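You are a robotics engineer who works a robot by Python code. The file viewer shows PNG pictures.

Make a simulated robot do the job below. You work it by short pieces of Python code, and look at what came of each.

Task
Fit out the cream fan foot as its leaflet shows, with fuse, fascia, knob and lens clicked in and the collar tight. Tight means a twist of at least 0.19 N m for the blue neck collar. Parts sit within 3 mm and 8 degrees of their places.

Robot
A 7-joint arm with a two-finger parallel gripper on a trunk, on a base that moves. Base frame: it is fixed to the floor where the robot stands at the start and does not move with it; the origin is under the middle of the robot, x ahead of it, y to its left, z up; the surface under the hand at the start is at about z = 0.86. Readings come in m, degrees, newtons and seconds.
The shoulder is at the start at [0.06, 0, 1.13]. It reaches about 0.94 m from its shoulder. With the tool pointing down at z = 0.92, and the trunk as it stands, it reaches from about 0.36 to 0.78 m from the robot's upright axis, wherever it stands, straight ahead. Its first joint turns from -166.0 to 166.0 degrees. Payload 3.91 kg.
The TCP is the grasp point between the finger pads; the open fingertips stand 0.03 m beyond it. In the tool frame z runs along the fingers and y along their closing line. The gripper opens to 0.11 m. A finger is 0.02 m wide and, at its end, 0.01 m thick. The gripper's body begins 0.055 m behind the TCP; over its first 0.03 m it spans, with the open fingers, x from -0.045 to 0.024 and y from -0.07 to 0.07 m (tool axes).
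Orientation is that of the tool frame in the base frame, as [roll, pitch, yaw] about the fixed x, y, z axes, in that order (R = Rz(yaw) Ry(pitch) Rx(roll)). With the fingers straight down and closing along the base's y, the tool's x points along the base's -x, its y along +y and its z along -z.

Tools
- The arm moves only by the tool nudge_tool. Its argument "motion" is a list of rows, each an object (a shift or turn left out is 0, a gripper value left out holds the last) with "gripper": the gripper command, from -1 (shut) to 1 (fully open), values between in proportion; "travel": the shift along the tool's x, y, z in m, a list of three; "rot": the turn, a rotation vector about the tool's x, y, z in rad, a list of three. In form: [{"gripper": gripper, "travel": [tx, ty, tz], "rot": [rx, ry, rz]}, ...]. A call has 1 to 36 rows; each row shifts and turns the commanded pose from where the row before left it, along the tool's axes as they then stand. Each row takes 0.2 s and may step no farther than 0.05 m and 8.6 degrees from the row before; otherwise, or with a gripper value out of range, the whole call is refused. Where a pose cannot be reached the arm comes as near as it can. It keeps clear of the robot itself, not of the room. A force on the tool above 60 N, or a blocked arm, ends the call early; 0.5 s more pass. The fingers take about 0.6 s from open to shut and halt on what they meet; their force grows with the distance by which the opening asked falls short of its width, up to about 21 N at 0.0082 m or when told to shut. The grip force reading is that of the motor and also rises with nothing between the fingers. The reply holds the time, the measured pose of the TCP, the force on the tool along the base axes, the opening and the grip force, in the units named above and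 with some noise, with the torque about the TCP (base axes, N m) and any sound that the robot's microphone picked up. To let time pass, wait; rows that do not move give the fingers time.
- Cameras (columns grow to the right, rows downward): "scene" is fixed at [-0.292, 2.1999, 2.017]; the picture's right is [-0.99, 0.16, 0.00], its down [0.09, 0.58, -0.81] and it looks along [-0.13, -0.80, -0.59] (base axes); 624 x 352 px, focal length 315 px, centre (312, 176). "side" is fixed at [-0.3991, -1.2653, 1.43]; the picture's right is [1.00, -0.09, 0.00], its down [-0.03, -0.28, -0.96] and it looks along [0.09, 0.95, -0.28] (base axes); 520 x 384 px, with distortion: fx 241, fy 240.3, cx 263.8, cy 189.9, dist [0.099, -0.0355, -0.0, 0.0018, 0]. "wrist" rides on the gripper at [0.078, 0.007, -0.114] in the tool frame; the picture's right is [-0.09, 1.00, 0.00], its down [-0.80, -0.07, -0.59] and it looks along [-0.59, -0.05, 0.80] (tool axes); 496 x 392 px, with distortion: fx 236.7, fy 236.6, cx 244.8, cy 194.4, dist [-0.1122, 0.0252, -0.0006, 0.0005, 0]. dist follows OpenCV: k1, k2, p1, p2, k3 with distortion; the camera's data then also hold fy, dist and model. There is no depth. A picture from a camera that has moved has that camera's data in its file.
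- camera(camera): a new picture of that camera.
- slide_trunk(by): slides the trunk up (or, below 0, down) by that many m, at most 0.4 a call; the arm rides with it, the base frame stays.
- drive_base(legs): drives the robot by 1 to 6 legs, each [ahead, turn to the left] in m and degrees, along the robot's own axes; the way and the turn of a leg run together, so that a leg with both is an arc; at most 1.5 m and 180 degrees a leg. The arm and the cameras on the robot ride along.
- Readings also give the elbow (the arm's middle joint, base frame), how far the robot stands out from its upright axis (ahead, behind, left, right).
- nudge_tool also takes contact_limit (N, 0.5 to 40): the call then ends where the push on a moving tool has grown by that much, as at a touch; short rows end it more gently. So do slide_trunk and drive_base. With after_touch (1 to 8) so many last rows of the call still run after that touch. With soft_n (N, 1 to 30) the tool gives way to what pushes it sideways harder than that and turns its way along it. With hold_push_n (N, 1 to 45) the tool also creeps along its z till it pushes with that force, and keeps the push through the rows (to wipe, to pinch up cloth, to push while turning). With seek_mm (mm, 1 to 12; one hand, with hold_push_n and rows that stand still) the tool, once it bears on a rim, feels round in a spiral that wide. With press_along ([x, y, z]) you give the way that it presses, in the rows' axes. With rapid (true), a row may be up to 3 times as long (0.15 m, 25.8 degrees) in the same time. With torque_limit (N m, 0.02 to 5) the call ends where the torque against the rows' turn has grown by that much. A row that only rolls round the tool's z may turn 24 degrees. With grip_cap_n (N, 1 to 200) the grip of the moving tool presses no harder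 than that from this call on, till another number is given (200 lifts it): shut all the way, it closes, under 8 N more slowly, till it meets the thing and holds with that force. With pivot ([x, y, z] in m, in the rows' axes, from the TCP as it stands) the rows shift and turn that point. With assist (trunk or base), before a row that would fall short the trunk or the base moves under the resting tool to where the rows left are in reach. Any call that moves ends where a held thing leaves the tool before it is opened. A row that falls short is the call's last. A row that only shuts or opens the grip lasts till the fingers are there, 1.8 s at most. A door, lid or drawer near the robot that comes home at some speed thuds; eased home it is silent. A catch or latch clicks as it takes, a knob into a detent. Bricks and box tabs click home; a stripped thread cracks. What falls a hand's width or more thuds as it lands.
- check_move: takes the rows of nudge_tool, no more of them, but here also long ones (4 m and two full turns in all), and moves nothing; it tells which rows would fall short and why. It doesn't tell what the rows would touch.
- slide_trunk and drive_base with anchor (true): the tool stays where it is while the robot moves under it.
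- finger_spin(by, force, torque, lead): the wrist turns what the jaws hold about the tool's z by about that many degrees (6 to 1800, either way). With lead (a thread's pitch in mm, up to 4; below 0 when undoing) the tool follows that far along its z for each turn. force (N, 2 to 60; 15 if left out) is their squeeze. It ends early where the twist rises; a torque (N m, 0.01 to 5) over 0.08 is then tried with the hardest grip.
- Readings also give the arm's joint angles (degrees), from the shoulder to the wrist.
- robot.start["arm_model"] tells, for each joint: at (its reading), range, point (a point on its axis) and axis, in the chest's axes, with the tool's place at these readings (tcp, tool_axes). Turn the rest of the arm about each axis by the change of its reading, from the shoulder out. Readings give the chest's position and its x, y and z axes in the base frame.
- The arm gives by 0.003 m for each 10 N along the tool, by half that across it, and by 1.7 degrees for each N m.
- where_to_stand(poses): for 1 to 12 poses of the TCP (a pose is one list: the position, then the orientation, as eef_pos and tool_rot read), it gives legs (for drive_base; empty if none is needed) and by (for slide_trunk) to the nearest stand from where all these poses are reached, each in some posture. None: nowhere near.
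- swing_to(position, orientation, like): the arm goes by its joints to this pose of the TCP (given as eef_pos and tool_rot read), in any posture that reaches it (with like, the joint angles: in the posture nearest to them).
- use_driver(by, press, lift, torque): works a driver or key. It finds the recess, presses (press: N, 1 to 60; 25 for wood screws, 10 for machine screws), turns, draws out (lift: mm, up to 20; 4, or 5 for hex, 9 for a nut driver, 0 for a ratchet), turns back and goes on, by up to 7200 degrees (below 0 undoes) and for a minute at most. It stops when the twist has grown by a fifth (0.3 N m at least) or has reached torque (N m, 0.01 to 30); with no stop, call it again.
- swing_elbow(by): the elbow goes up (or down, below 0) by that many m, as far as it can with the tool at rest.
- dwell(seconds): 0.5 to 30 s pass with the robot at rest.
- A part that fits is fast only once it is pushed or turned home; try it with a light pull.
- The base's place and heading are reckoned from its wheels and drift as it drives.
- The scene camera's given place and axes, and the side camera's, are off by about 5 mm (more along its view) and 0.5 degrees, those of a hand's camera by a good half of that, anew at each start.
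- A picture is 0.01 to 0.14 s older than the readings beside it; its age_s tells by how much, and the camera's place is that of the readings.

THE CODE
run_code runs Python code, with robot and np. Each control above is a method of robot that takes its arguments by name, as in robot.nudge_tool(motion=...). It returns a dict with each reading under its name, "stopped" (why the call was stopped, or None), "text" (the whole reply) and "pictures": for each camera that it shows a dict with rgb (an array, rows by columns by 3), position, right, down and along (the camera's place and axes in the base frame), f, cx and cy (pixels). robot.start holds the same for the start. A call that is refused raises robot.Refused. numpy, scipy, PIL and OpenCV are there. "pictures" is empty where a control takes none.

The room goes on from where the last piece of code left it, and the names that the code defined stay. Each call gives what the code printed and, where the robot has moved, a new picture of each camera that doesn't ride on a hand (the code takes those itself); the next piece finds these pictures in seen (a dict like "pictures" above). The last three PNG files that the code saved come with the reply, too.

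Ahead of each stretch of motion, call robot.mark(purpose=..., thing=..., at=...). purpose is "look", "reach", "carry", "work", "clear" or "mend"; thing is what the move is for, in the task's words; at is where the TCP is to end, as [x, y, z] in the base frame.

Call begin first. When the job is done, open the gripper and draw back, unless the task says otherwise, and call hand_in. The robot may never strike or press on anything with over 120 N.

Request:
begin()

```text
The code runs in /workdir/runs/start0.
clock: 0.0
eef_pos: [0.3583, 0.1569, 1.1263]
tool_rot: [179.9, 0.0, 180.0]
ft_force: [-0.1, 0.8, -0.3]
torque: [-0.02, 0.01, -0.02]
gripper_width: 0.11
finger_force: 0.1
joint angles: [4.4, -0.7, 32.1, 127.4, 0.5, 53.3, 27.4]
elbow: [0.0875, 0.0195, 1.5107]
trunk travel left (down, up): [-0.575, 0.035]
robot x, y, heading: [-0.0, -0.0043, 0.1]
stands out: [0.415, 0.25, 0.267, 0.258]
chest position: [-0.0012, 0.0002, 1.1296]
chest axes: [[1.0, 0.0, 0.0], [0.0, 1.0, -0.0001], [0.0, 0.0001, 1.0]]
at 0 s; pictures: scene, side
```

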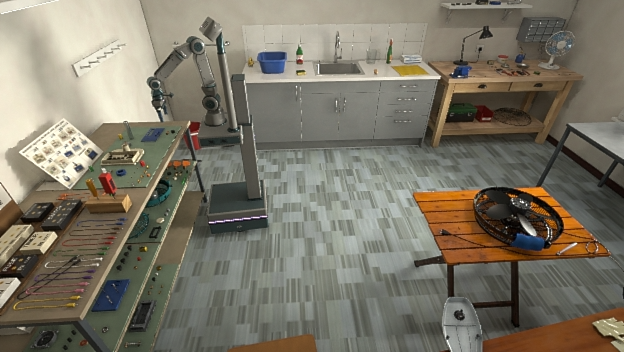

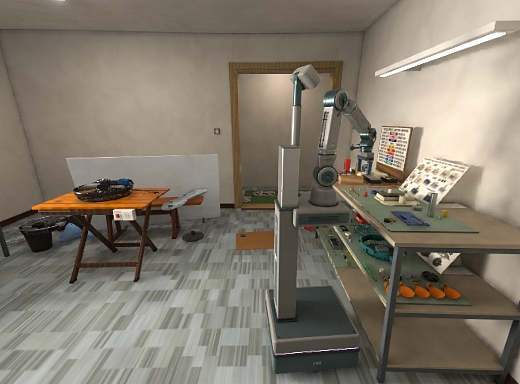

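```python
from PIL import Image
import cv2, json
print({k:(v if k!='pictures' else list(v.keys())) for k,v in robot.start.items()})
r=robot.camera(camera='wrist')
print(r['text'])
p=r['pictures']['wrist']
print({k:v for k,v in p.items() if k!='rgb'})
def save(img,name,s=2,box=None):
    im=Image.fromarray(img)
    if box: im=im.crop(box)
    im=im.resize((int(im.width*s),int(im.height*s)),Image.LANCZOS)
    im.save(name)
save(p['rgb'],'w0.png',3)
W0=p
save(robot.start['pictures']['scene']['rgb'],'s0.png',6,(0,90,220,260))
save(robot.start['pictures']['side']['rgb'],'d0.png',7,(330,110,500,260))
```

```text
{'stopped': None, 'text': 'clock: 0.0\neef_pos: [0.3583, 0.1569, 1.1263]\ntool_rot: [179.9, 0.0, 180.0]\nft_force: [-0.1, 0.8, -0.3]\ntorque: [-0.02, 0.01, -0.02]\ngripper_width: 0.11\nfinger_force: 0.1\njoint angles: [4.4, -0.7, 32.1, 127.4, 0.5, 53.3, 27.4]\nelbow: [0.0875, 0.0195, 1.5107]\ntrunk travel left (down, up): [-0.575, 0.035]\nrobot x, y, heading: [-0.0, -0.0043, 0.1]\nstands out: [0.415, 0.25, 0.267, 0.258]\nchest position: [-0.0012, 0.0002, 1.1296]\nchest axes: [[1.0, 0.0, 0.0], [0.0, 1.0, -0.0001], [0.0, 0.0001, 1.0]]', 'clock': 0.0, 'eef_pos': [0.3583, 0.1569, 1.1263], 'tool_rot': [179.9, 0.0, 180.0], 'ft_force': [-0.1, 0.8, -0.3], 'torque': [-0.02, 0.01, -0.02], 'gripper_width': 0.11, 'finger_force': 0.1, 'joint angles': [4.4, -0.7, 32.1, 127.4, 0.5, 53.3, 27.4], 'elbow': [0.0875, 0.0195, 1.5107], 'trunk travel left (down, up)': [-0.575, 0.035], 'robot x, y, heading': [-0.0, -0.0043, 0.1], 'stands out': [0.415, 0.25, 0.267, 0.258], 'chest position': [-0.0012, 0.0002, 1.1296], 'chest axes': [[1.0, 0.0, 0.0], [0.0, 1.0, -0.0001], [0.0, 0.0001, 1.0]], 'pictures': ['scene', 'wrist', 'side'], 'arm_model': {'at': [4.36, -0.75, 32.1, 127.37, 0.5, 53.27, 27.44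], 'range': [[-164.0, 164.0], [-84.0, 118.0], [-147.0, 147.0], [2.0, 147.0], [-164.0, 164.0], [-115.0, 115.0], [-172.0, 172.0]], 'point': [[0.06, -0.0001, -0.1599], [0.06, -0.0001, 0.0001], [0.0585, 0.0, 0.1141], [0.0885, 0.0178, 0.3805], [0.1881, 0.0699, 0.3438], [0.3573, 0.1578, 0.2014], [0.3573, 0.1578, 0.1314]], 'axis': [[0.0, 0.0001, -1.0], [0.076, 0.9971, 0.0001], [-0.0131, 0.0009, 0.9999], [-0.4654, 0.8851, -0.0069], [0.7113, 0.3694, -0.598], [-0.4608, 0.8875, 0.0002], [0.0, 0.0002, -1.0]], 'slides': [False, False, False, False, False, False, False], 'tcp': [0.3573, 0.1578, -0.0036], 'tool_axes': [[-1.0, 0.0, 0.0], [0.0, 1.0, 0.0002], [0.0, 0.0002, -1.0]]}}
taken
{'position': array([0.2799, 0.166 , 1.2409]), 'right': array([8.97e-02, 9.96e-01, 6.00e-04]), 'down': array([ 0.8012, -0.0725,  0.594 ]), 'along': array([ 0.5916, -0.0528, -0.8045]), 'f': 236.7, 'cx': 244.8, 'cy': 194.4, 'fy': 236.6, 'dist': array([-0.1122,  0.0252, -0.0006,  0.0005,  0.    ]), 'model': 'radial', 'age_s': 0.026}
at 0 s; pictures: w0.png, s0.png, d0.png
```

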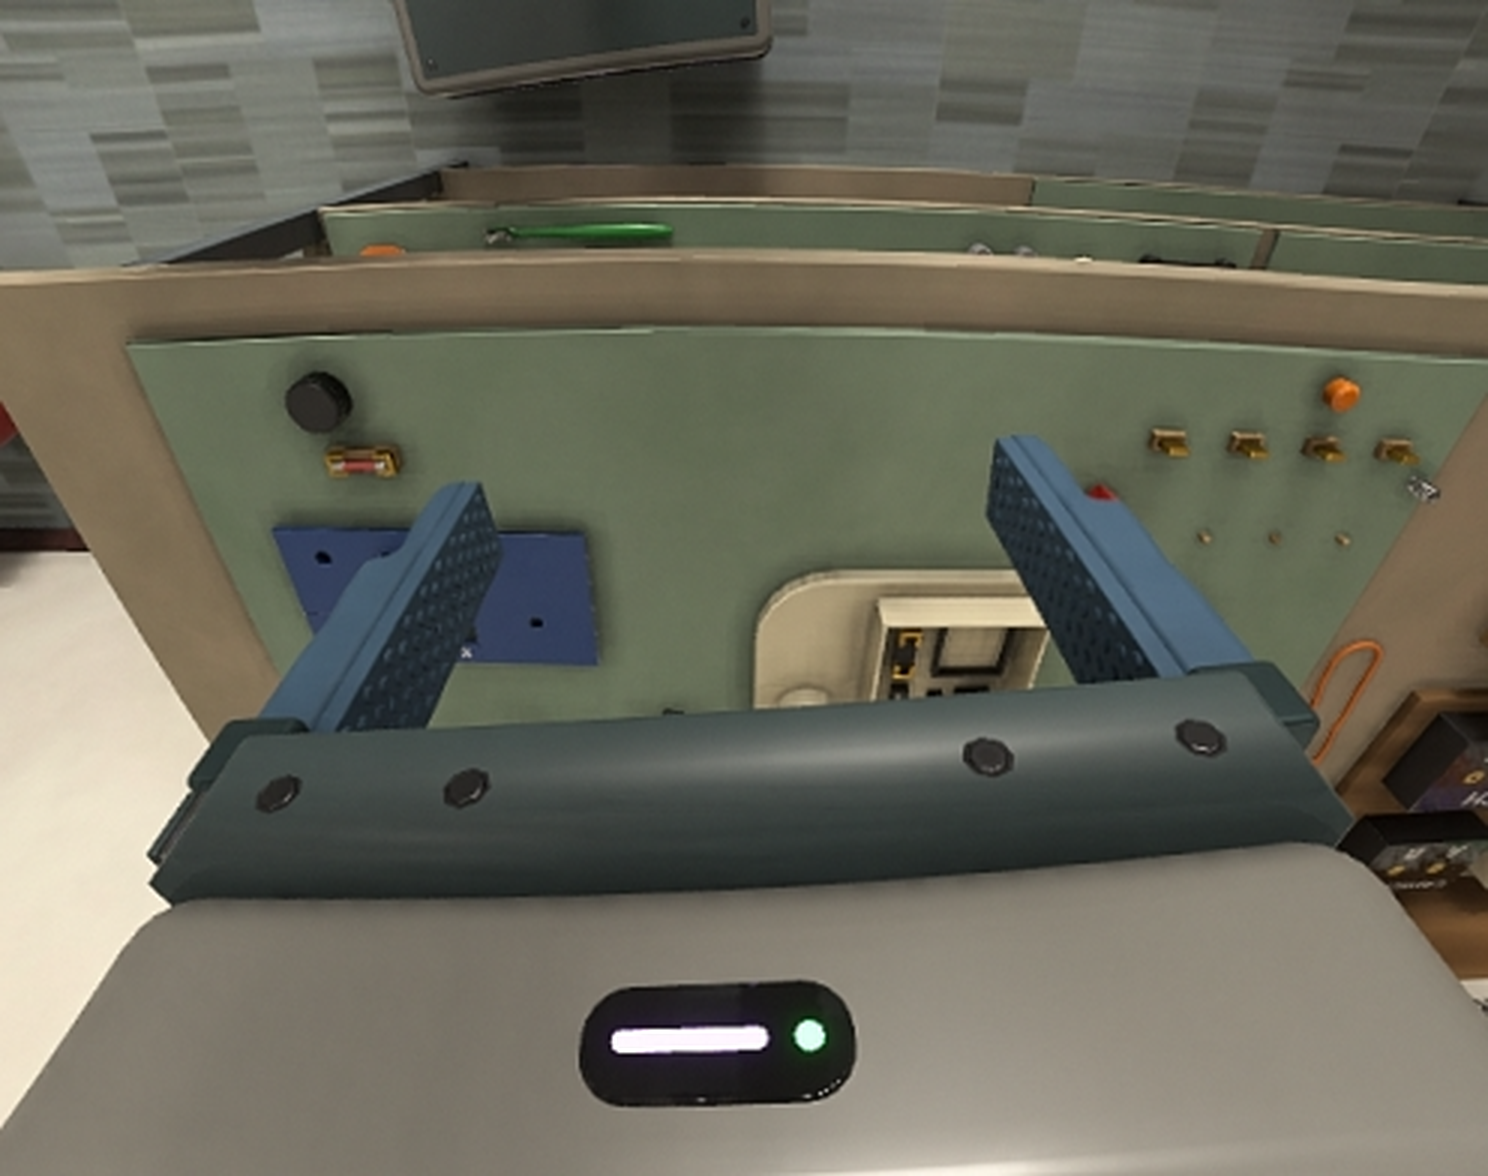

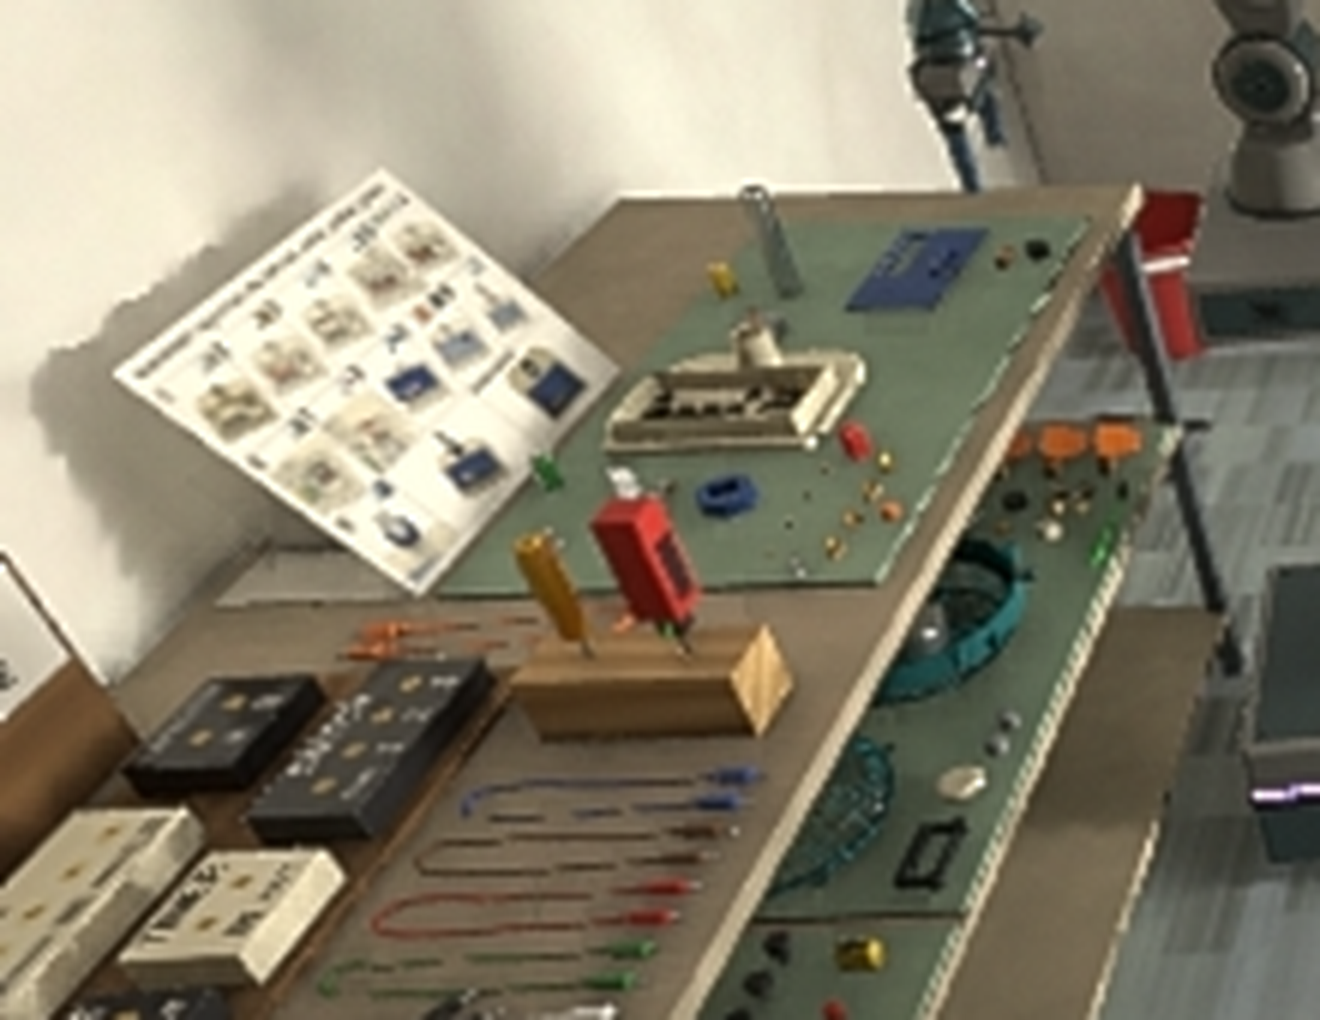

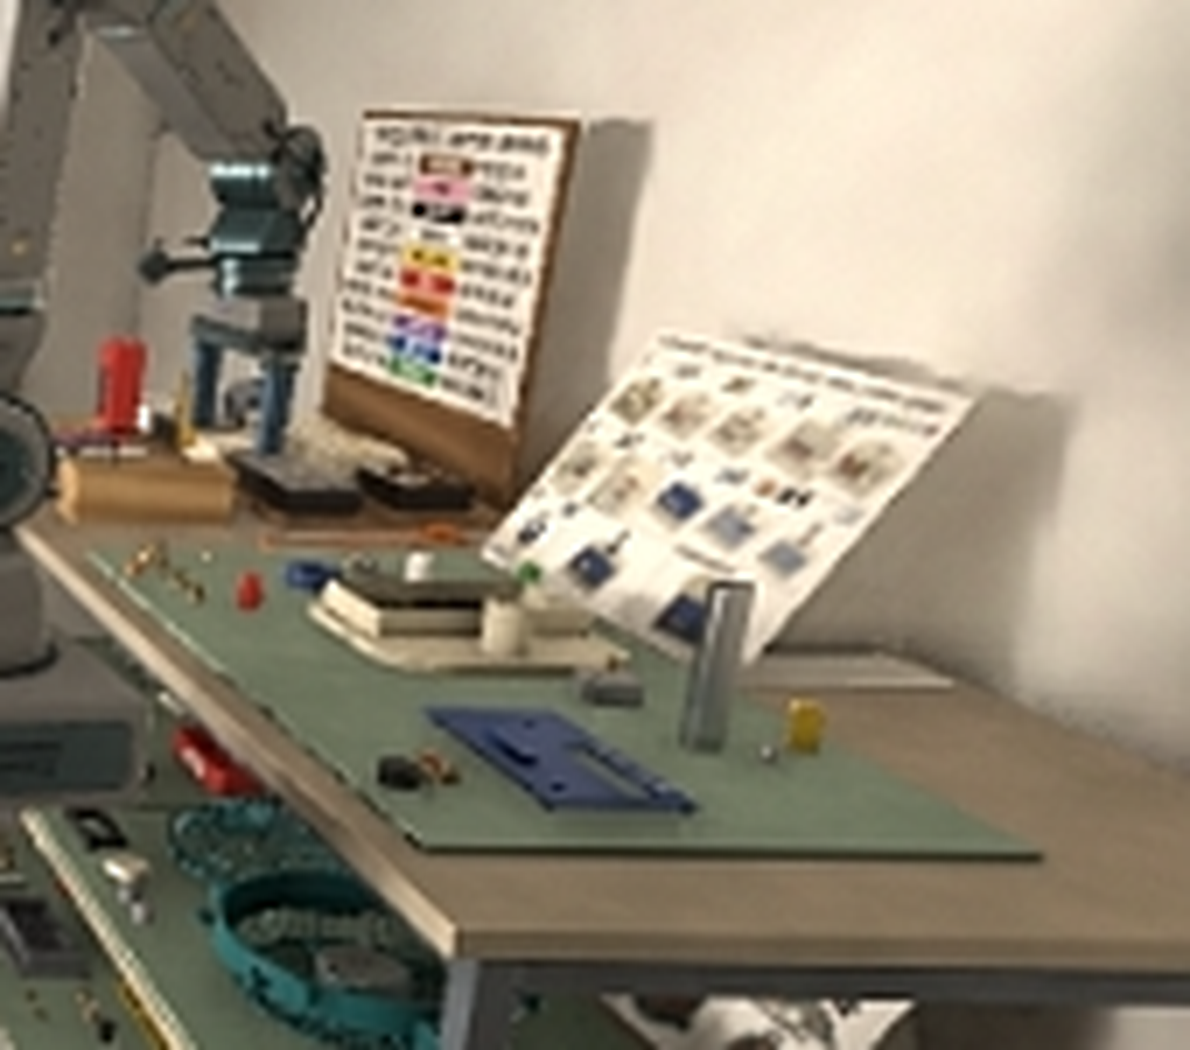

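```python
from scipy.spatial.transform import Rotation as Rot
def ray(p,u,v):
    f=p['f'];fy=p.get('fy',f)
    K=np.array([[f,0,p['cx']],[0,fy,p['cy']],[0,0,1]],float)
    d=np.array(p.get('dist',np.zeros(5)),float)
    n=cv2.undistortPointsIter(np.array([[[u,v]]],float),K,d,None,None,(3,100,1e-9))[0,0]
    w=n[0]*np.array(p['right'])+n[1]*np.array(p['down'])+np.array(p['along'])
    return np.array(p['position'],float),w/np.linalg.norm(w)
def onz(p,u,v,z):
    o,w=ray(p,u,v); return o+w*(z-o[2])/w[2]
def proj(p,X):
    X=np.atleast_2d(np.array(X,float))-np.array(p['position'])
    c=np.stack([X@np.array(p['right']),X@np.array(p['down']),X@np.array(p['along'])],1)
    f=p['f'];fy=p.get('fy',f)
    K=np.array([[f,0,p['cx']],[0,fy,p['cy']],[0,0,1]],float)
    d=np.array(p.get('dist',np.zeros(5)),float)
    return cv2.projectPoints(c,np.zeros(3),np.zeros(3),K,d)[0][:,0]
def tri(obs):
    A=np.zeros((3,3));b=np.zeros(3);rs=[]
    for p,u,v in obs:
        o,w=ray(p,u,v);M=np.eye(3)-np.outer(w,w);A+=M;b+=M@o;rs.append((o,M))
    X=np.linalg.solve(A,b)
    return X,[round(float(np.linalg.norm(M@(X-o))),4) for o,M in rs]
np.set_printoptions(precision=4,suppress=True)
S0=robot.start['pictures']['scene'];D0=robot.start['pictures']['side']
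def s(u,v): return (S0,u/6-0.5,90+v/6-0.5)
def d(u,v): return (D0,330+u/7-0.5,110+v/7-0.5)
def w(u,v): return (W0,u/3-0.5,v/3-0.5)
print('leaf TL',tri([s(113,375),d(660,330)]))
print('leaf TR',tri([s(382,170),d(985,393)]))
print('leaf BL',tri([s(418,595),d(482,555)]))
print('leaf BR',tri([s(622,370),d(745,668)]))
print('tube top',tri([s(753,190),d(732,584)]))
print('tube bot',tri([s(790,293),d(703,748)]))
print('knob',tri([s(1037,248),d(400,772),w(318,402)]))
print('fuse',tri([s(1005,257),d(437,768),w(363,462)]))
print('collar',tri([s(727,493),d(310,574)]))
print('yellow',tri([s(722,278),d(805,725)]))
print('green',tri([s(547,470),d(528,573)]))
print('white',tri([s(623,482),d(419,566)]))
print('red',tri([s(855,440),d(249,591)]))
print('neck top',tri([s(752,325),d(507,600)]))
print('mat corner',tri([s(1090,217),d(420,848),w(130,343)]))
print('red driver top',tri([s(630,508),d(122,342)]))
for nm,(u,v) in dict(orange=(1342,392),b1=(1170,440),b4=(1395,452),lens=(1422,488),sc1=(1205,538),foot=(756,640),fascia1=(275,528),fascia2=(598,665)).items(): print(nm,onz(*w(u,v),0.865))
```

```text
leaf TL (array([1.022 , 0.5485, 1.1315]), [0.0029, 0.0029])
leaf TR (array([0.9884, 0.1303, 1.1336]), [0.0028, 0.0028])
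leaf BL (array([0.8752, 0.5595, 0.8726]), [0.0048, 0.0048])
leaf BR (array([0.8402, 0.1427, 0.8786]), [0.004, 0.004])
tube top (array([ 0.691 , -0.0037,  1.0154]), [0.0044, 0.0044])
tube bot (array([ 0.6941, -0.0072,  0.8745]), [0.0064, 0.0064])
knob (array([ 0.4048, -0.0672,  0.8857]), [0.0134, 0.0068, 0.0088])
fuse (array([ 0.4427, -0.0563,  0.8826]), [0.0127, 0.0074, 0.0085])
collar (array([0.6172, 0.4551, 0.8901]), [0.0079, 0.0079])
yellow (array([ 0.7674, -0.016 ,  0.8966]), [0.0064, 0.0064])
green (array([0.8114, 0.3938, 0.9011]), [0.0033, 0.0033])
white (array([0.7216, 0.4338, 0.9016]), [0.0061, 0.0061])
red (array([0.5107, 0.381 , 0.896 ]), [0.0073, 0.0073])
neck top (array([0.6543, 0.1952, 0.9417]), [0.0075, 0.0075])
mat corner (array([ 0.3605, -0.1702,  0.8734]), [0.0136, 0.0088, 0.0083])
red driver top (array([0.5261, 0.7815, 1.0956]), [0.0047, 0.0047])
orange [0.4482 0.5095 0.865 ]
b1 [0.473  0.4083 0.865 ]
b4 [0.4907 0.5632 0.865 ]
lens [0.5188 0.5958 0.865 ]
sc1 [0.5462 0.452  0.865 ]
foot [0.6055 0.151  0.865 ]
fascia1 [ 0.4838 -0.1533  0.865 ]
fascia2 [0.6192 0.0356 0.865 ]
at 0 s; pictures: none, as the robot has not moved
```

```python
from scipy.spatial.transform import Slerp
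import time, pickle, os
ST={'r':robot.start}
def Rof(r): return Rot.from_euler('xyz',r['tool_rot'],degrees=True)
def cur(): return np.array(ST['r']['eef_pos']),Rof(ST['r'])
def RD(yaw=0,tilt=0,side=0):
    # tool down; yaw about base z (0: camera on robot side); tilt>0: fingers lean towards the tool's -x
    return Rot.from_euler('z',yaw,degrees=True)*Rot.from_matrix(np.diag([-1,1,-1.]))*Rot.from_euler('y',-tilt,degrees=True)*Rot.from_euler('x',side,degrees=True)
def rows_from(poses,p0,R0,grips=None):
    rows=[]
    for i,(p,R) in enumerate(poses):
        row={'travel':[float(x) for x in R0.inv().apply(p-p0)],'rot':[float(x) for x in (R0.inv()*R).as_rotvec()]}
        if grips is not None and grips[i] is not None: row['gripper']=float(np.clip(grips[i],-1,1))
        rows.append(row);p0,R0=p,R
    return rows
def g_of(wd): return wd/0.055-1
def path(way,p0=None,R0=None,step=0.04,rstep=7.5,blend=0.03,ease=True):
    # way: list of (pos,Rot); smooth, eased path through them
    if p0 is None: p0,R0=cur()
    P=[np.array(p0,float)]+[np.array(a[0],float) for a in way];Rs=[R0]+[a[1] for a in way]
    L=[max(np.linalg.norm(P[i+1]-P[i])/step,np.degrees((Rs[i].inv()*Rs[i+1]).magnitude())/rstep,1e-6) for i in range(len(way))]
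    T=np.concatenate([[0],np.cumsum(L)]);sl=Slerp(T,Rot.concatenate(Rs));P=np.array(P)
    def lin(t): return np.array([np.interp(t,T,P[:,k]) for k in range(3)])
    def pos(t):
        b=min(blend/step,t,T[-1]-t)
        if b<=1e-9 or len(way)==1: return lin(t)
        return np.mean([lin(t+x) for x in np.linspace(-b,b,9)],0)
    if ease and T[-1]>1.0:
        n=int(np.ceil(T[-1]+1.3));wt=np.ones(n);wt[0]=0.5;wt[-1]=0.35
        if n>3: wt[-2]=0.85
    else:
        n=max(1,int(np.ceil(T[-1]-1e-6)));wt=np.ones(n)
    ts=np.minimum(np.cumsum(wt)/wt.sum()*T[-1],T[-1])
    return [(pos(t),sl(t)) for t in ts]
PIC={}
def show(r):
    ks=['clock','eef_pos','tool_rot','ft_force','torque','gripper_width','finger_force']
    print(' '.join(f"{k}={r.get(k)}" for k in ks),'STOP' if r['stopped'] else '',r['stopped'] or '')
    for l in r['text'].split('\n'):
        if not any(l.startswith(k) for k in ks+['elbow','trunk travel','robot x','stands out','chest']): print('   ',l)
def do(rows,**kw):
    r=robot.nudge_tool(motion=rows,**kw);ST['r']=r;show(r);return r
def go(way,grip=None,check=False,step=0.04,rstep=7.5,blend=0.03,ease=True,**kw):
    p0,R0=cur();ps=path(way,p0,R0,step,rstep,blend,ease)
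    gs=None if grip is None else [g_of(grip)]*len(ps)
    rows=rows_from(ps,p0,R0,gs)
    if check:
        print(len(rows),robot.check_move(motion=rows)['text']);return
    return do(rows,**kw)
def snap(name,cam='wrist',n=4):
    ps=[robot.camera(camera=cam)['pictures'][cam] for i in range(n)]
    p=dict(ps[-1]);p['rgb']=np.mean([q['rgb'].astype(float) for q in ps],0).round().astype(np.uint8)
    for k in ['position','right','down','along']: p[k]=np.mean([q[k] for q in ps],0)
    p['tcp']=cur();PIC[name]=p;return p
print(RD(0,40).as_matrix())
go([((0.53,0.28,1.17),RD(0,0)),((0.78,0.35,1.12),RD(-4,42))],check=True)
go([((0.53,0.28,1.17),RD(0,0)),((0.83,0.35,1.10),RD(-4,42))],check=True)
for uv in [(440,95),(765,50)]:
    for z in (0.2,0.3): print(onz(*w(*uv),z))
for uv in [(0,270),(700,252),(1480,283)]: print('edge',onz(*w(*uv),0.862))
for uv in [(450,170),(1030,178)]: print('low shelf',onz(*w(*uv),0.2),onz(*w(*uv),0.3))
```

```text
[[-0.766   0.      0.6428]
 [ 0.      1.      0.    ]
 [-0.6428  0.     -0.766 ]]
14 every row is in reach
15 would fall short: row 15 (row 15: the arm is stretched; short by 0.006 m and 1.0 degrees; no clear posture reaches the last pose from here; it does with the base 0.1 m ahead and 0.0 to the left; it does with the tool turned by [14.0, -22.0, 14.0] degrees about the base axes; with assist the robot looks for a place from which the rows are in reach)
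[ 0.2445 -0.2065  0.2   ]
[ 0.2479 -0.1707  0.3   ]
[0.2418 0.2054 0.2   ]
[0.2455 0.2016 0.3   ]
edge [ 0.3092 -0.2414  0.862 ]
edge [0.3502 0.1418 0.862 ]
edge [0.3893 0.5696 0.862 ]
low shelf [ 0.3317 -0.2183  0.2   ] [ 0.3268 -0.1814  0.3   ]
low shelf [0.4106 0.5476 0.2   ] [0.398 0.511 0.3  ]
at 0 s; pictures: scene, side
```

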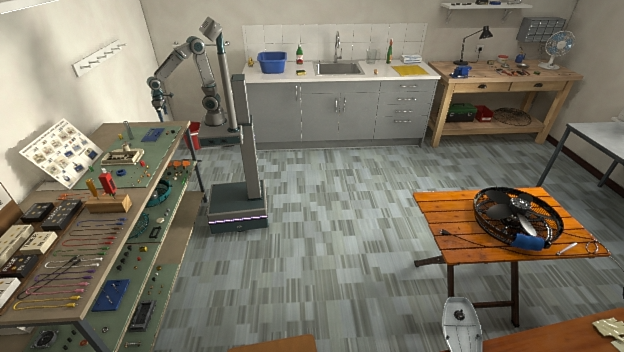

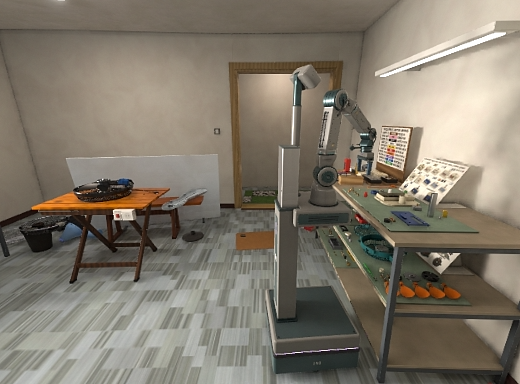

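```python
robot.mark(purpose='look',thing='leaflet and the cream fan foot',at=[0.58,0.28,1.13])
r=go([((0.58,0.28,1.13),RD(-2,6))])
print(list(r['pictures'].keys()))
p=snap('ov1')
def savew(p,name,s=3,box=None,flip=True):
    im=Image.fromarray(p['rgb'])
    if box: im=im.crop(box)
    im=im.resize((int(im.width*s),int(im.height*s)),Image.BICUBIC)
    if flip: im=im.rotate(180)
    im.save(name)
savew(p,'ov1.png',3.5,(0,0,496,270),flip=False)
```

```text
clock=2.1 eef_pos=[0.5803, 0.2814, 1.1311] tool_rot=[180.0, 5.8, 178.2] ft_force=[0.3, -1.6, 0.5] torque=[-0.01, 0.01, 0.0] gripper_width=0.11 finger_force=0.1  
    joint angles: [-12.0, 34.6, 27.4, 79.8, -20.6, 65.2, 44.3]
    joints allow a turn about the tool's z of: [140.0, -240.0]
[]
at 2 s; pictures: scene, side, ov1.png
```

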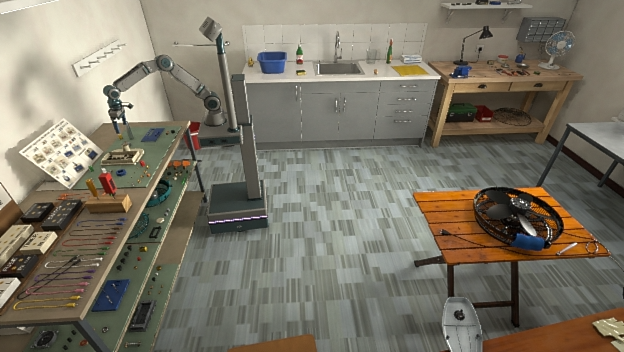

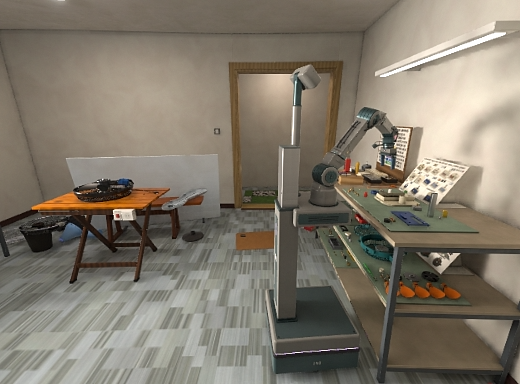

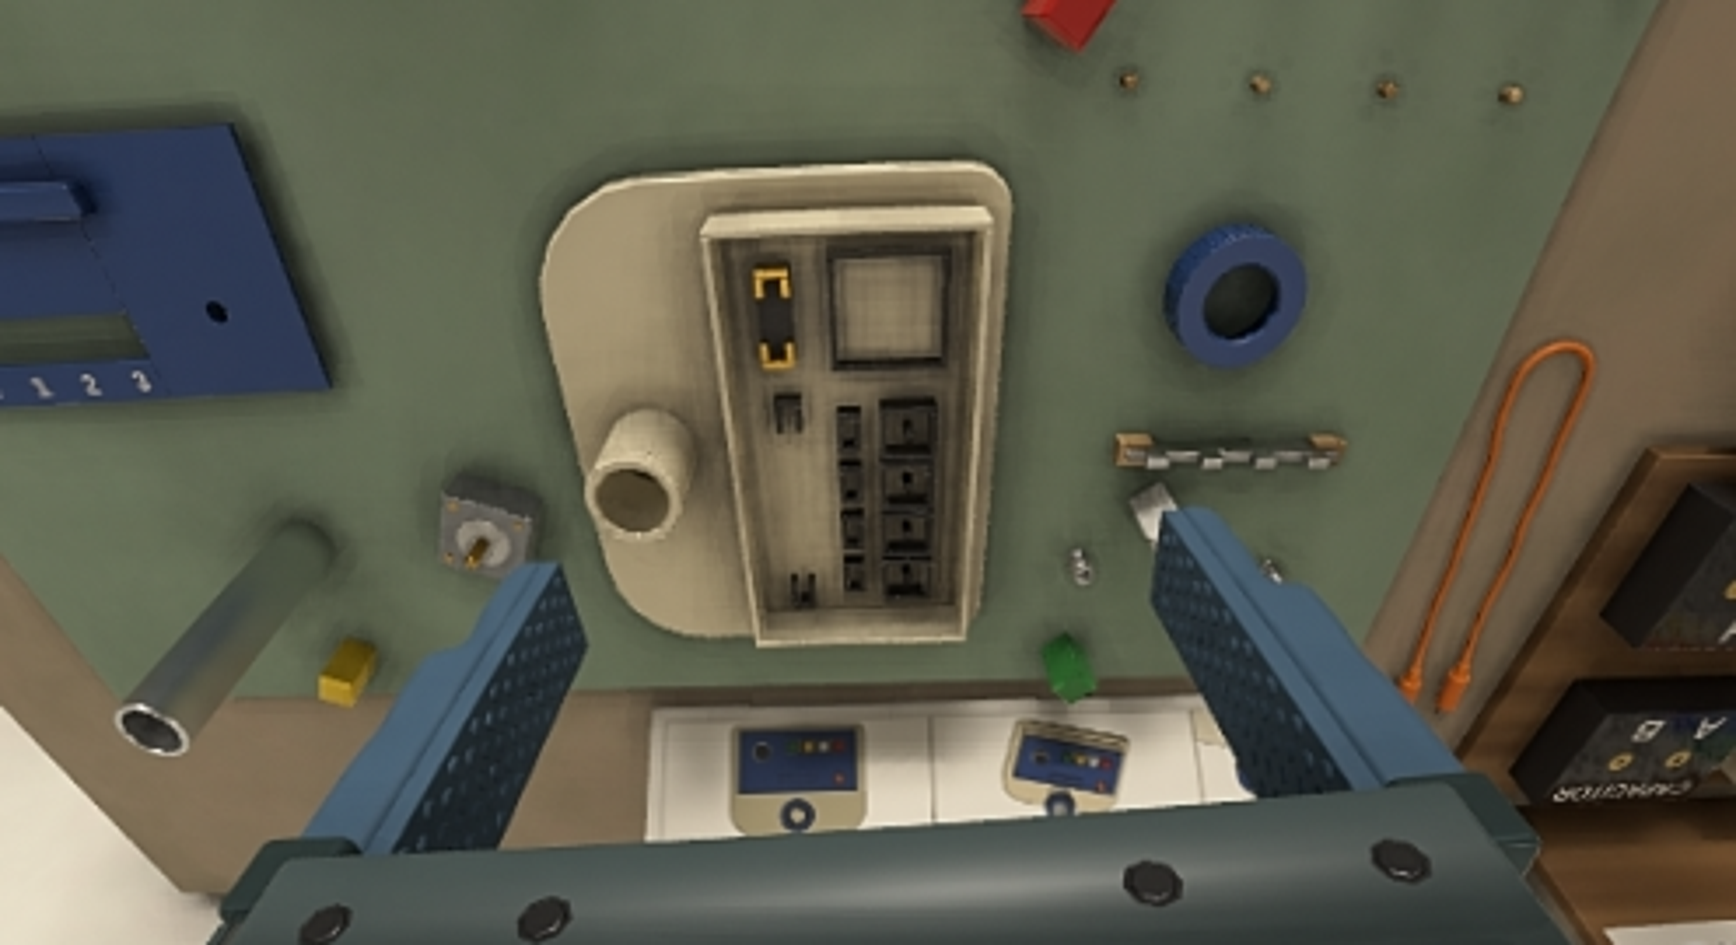

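```python
def camat(pos,R):
    p=dict(W0);Rm=R.as_matrix();r0=Rof(robot.start);e0=np.array(robot.start['eef_pos'])
    p['position']=np.array(pos)+R.apply(r0.inv().apply(W0['position']-e0))
    for k in ['right','down','along']: p[k]=R.apply(r0.inv().apply(W0[k]))
    return p
LC=np.array([[1.022,0.5485,1.1315],[0.9884,0.1303,1.1336],[0.8752,0.5595,0.8726],[0.8402,0.1427,0.8786]])
for pos,t in [((0.80,0.35,1.11),42),((0.81,0.35,1.09),46),((0.81,0.35,1.08),50)]:
    print(proj(camat(pos,RD(-4,t)),LC).round().tolist()); go([(pos,RD(-4,t))],check=True)
```

```text
[[401.0, 223.0], [118.0, 243.0], [424.0, -20.0], [63.0, 21.0]]
8 every row is in reach
[[404.0, 227.0], [114.0, 247.0], [446.0, -36.0], [42.0, 13.0]]
8 every row is in reach
[[402.0, 225.0], [116.0, 245.0], [462.0, -49.0], [28.0, 6.0]]
8 every row is in reach
at 2 s; pictures: scene, side
```

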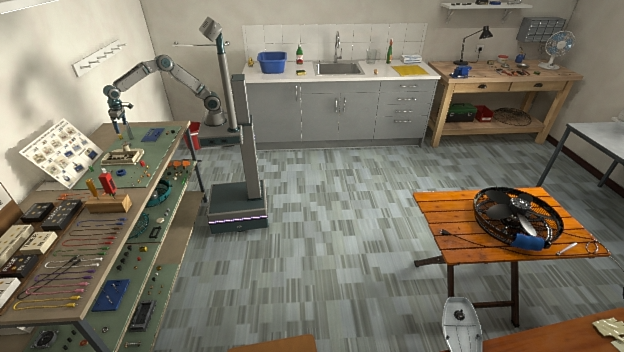

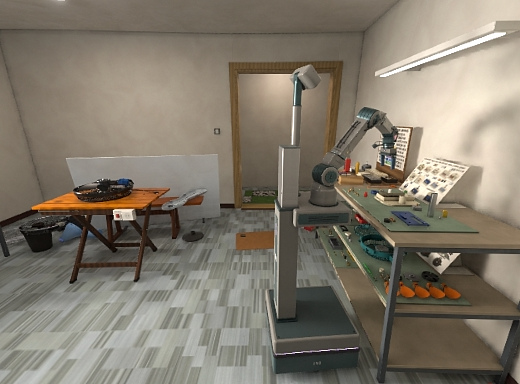

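```python
robot.mark(purpose='look',thing='leaflet',at=[0.81,0.35,1.09])
r=go([((0.81,0.35,1.09),RD(-4,45))])
p=snap('lf1',n=8)
savew(p,'lf1.png',4,(20,0,470,260))
```

```text
clock=4.3 eef_pos=[0.8099, 0.3486, 1.089] tool_rot=[-179.8, 45.2, 176.0] ft_force=[0.4, 0.6, -0.5] torque=[-0.01, -0.01, -0.01] gripper_width=0.11 finger_force=0.0  
    joint angles: [-27.7, 62.5, 9.4, 40.4, -46.2, 45.8, 57.1]
    joints allow a turn about the tool's z of: [120.0, -230.0]
at 4 s; pictures: scene, side, lf1.png
```

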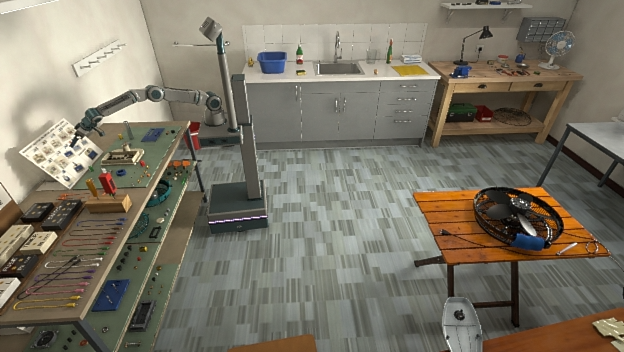

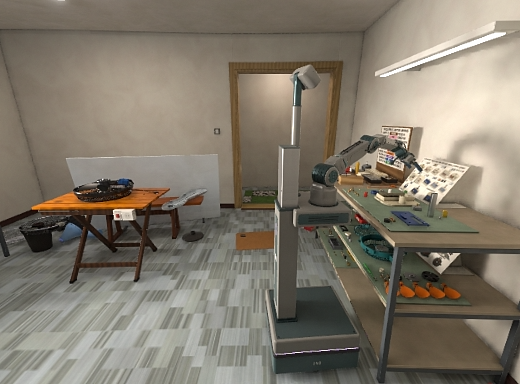

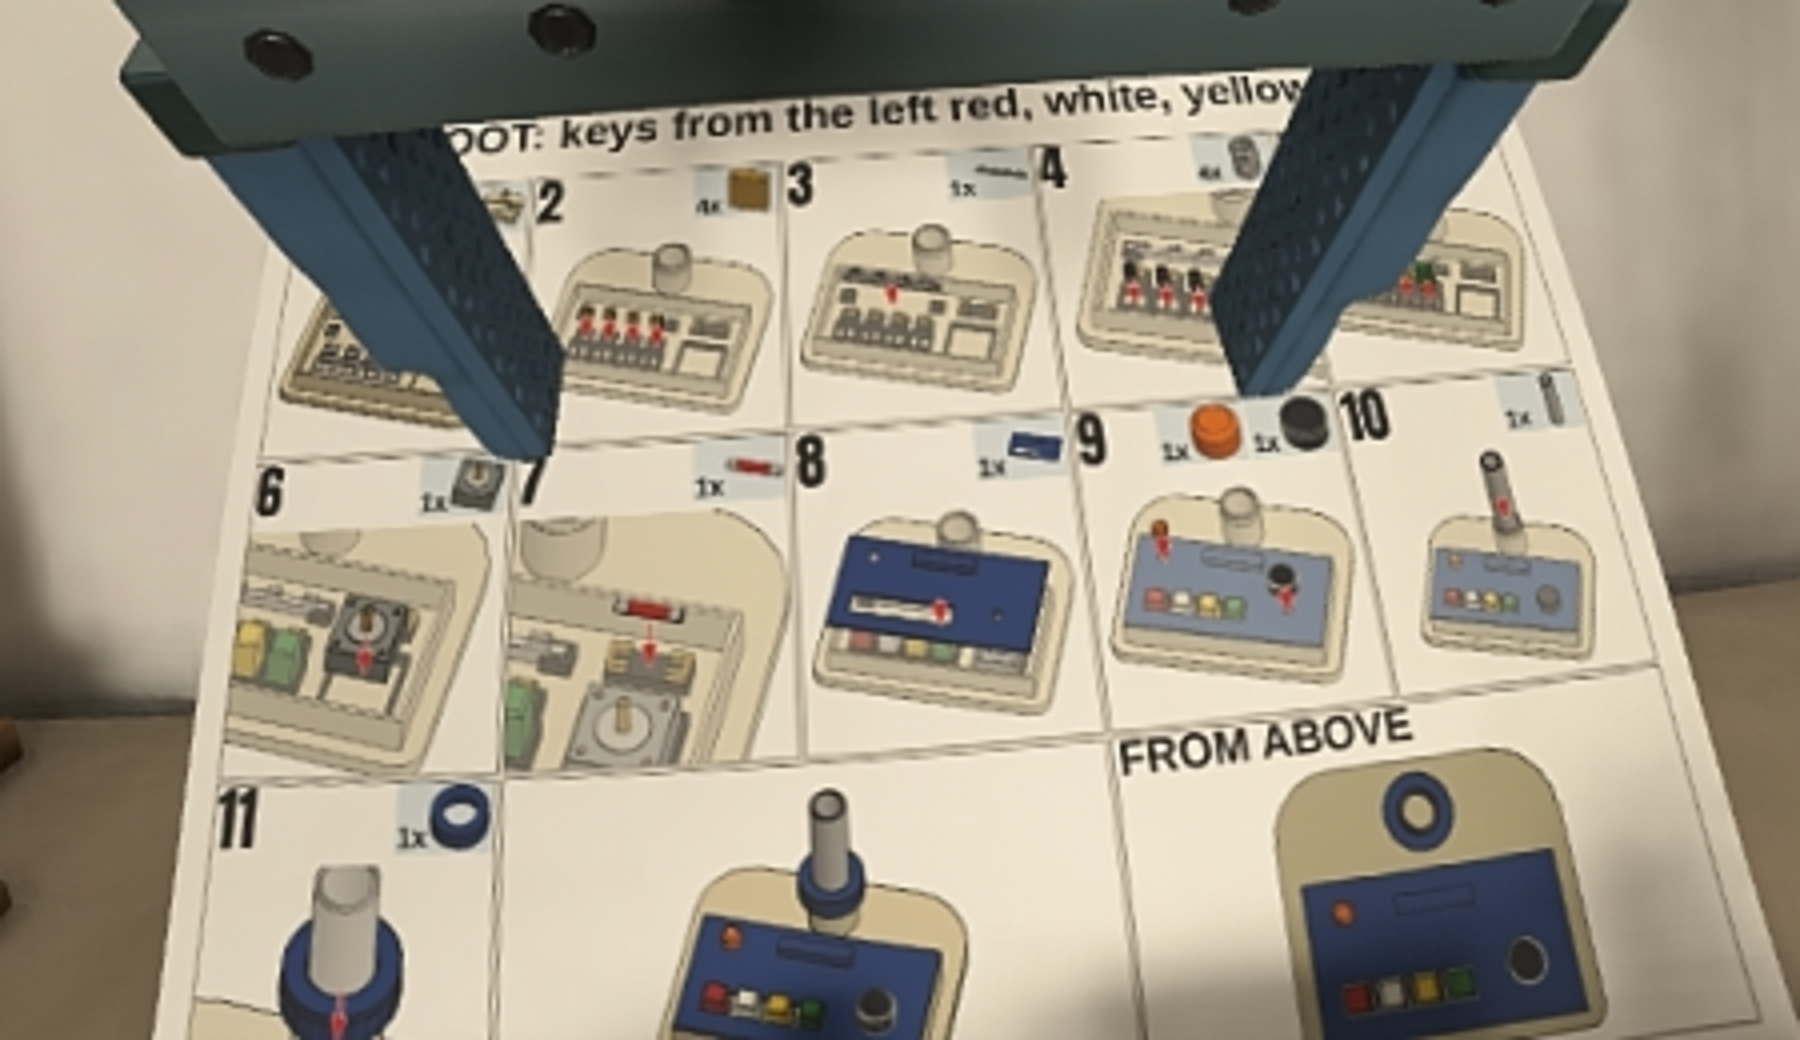

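```python
for pos,t in [((0.87,0.35,1.15),66),((0.88,0.35,1.14),68)]:
    print(proj(camat(pos,RD(-4,t)),LC).round().tolist()); go([(pos,RD(-4,t))],check=True)
```

```text
[[424.0, 137.0], [77.0, 167.0], [18392.0, -28240.0], [-5670.0, -6174.0]]
5 every row is in reach
[[429.0, 142.0], [72.0, 172.0], [82226.0, -122014.0], [-17025.0, -17247.0]]
5 every row is in reach
at 4 s; pictures: scene, side
```

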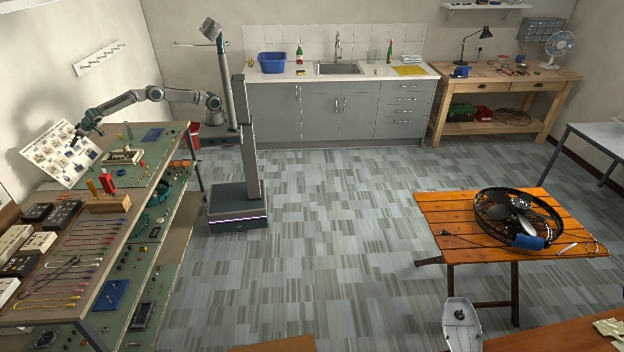

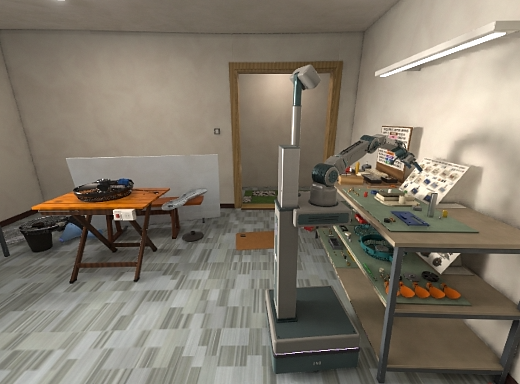

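```python
robot.mark(purpose='look',thing='leaflet, top row',at=[0.88,0.35,1.14])
r=go([((0.88,0.35,1.14),RD(-4,66))])
p=snap('lf2',n=8)
savew(p,'lf2.png',4,(20,0,480,200))
savew(p,'lf2a.png',8,(250,40,480,170))
savew(p,'lf2b.png',8,(30,60,260,190))
```

```text
clock=5.7 eef_pos=[0.8772, 0.3479, 1.1427] tool_rot=[-179.9, 66.1, 175.9] ft_force=[0.9, 0.0, -0.5] torque=[-0.02, -0.02, 0.01] gripper_width=0.11 finger_force=0.0  
    joint angles: [-29.7, 76.4, 1.7, 12.8, -52.6, 41.5, 58.1]
    joints allow a turn about the tool's z of: [110.0, -230.0]
at 6 s; pictures: scene, side, lf2.png, lf2a.png, lf2b.png
```

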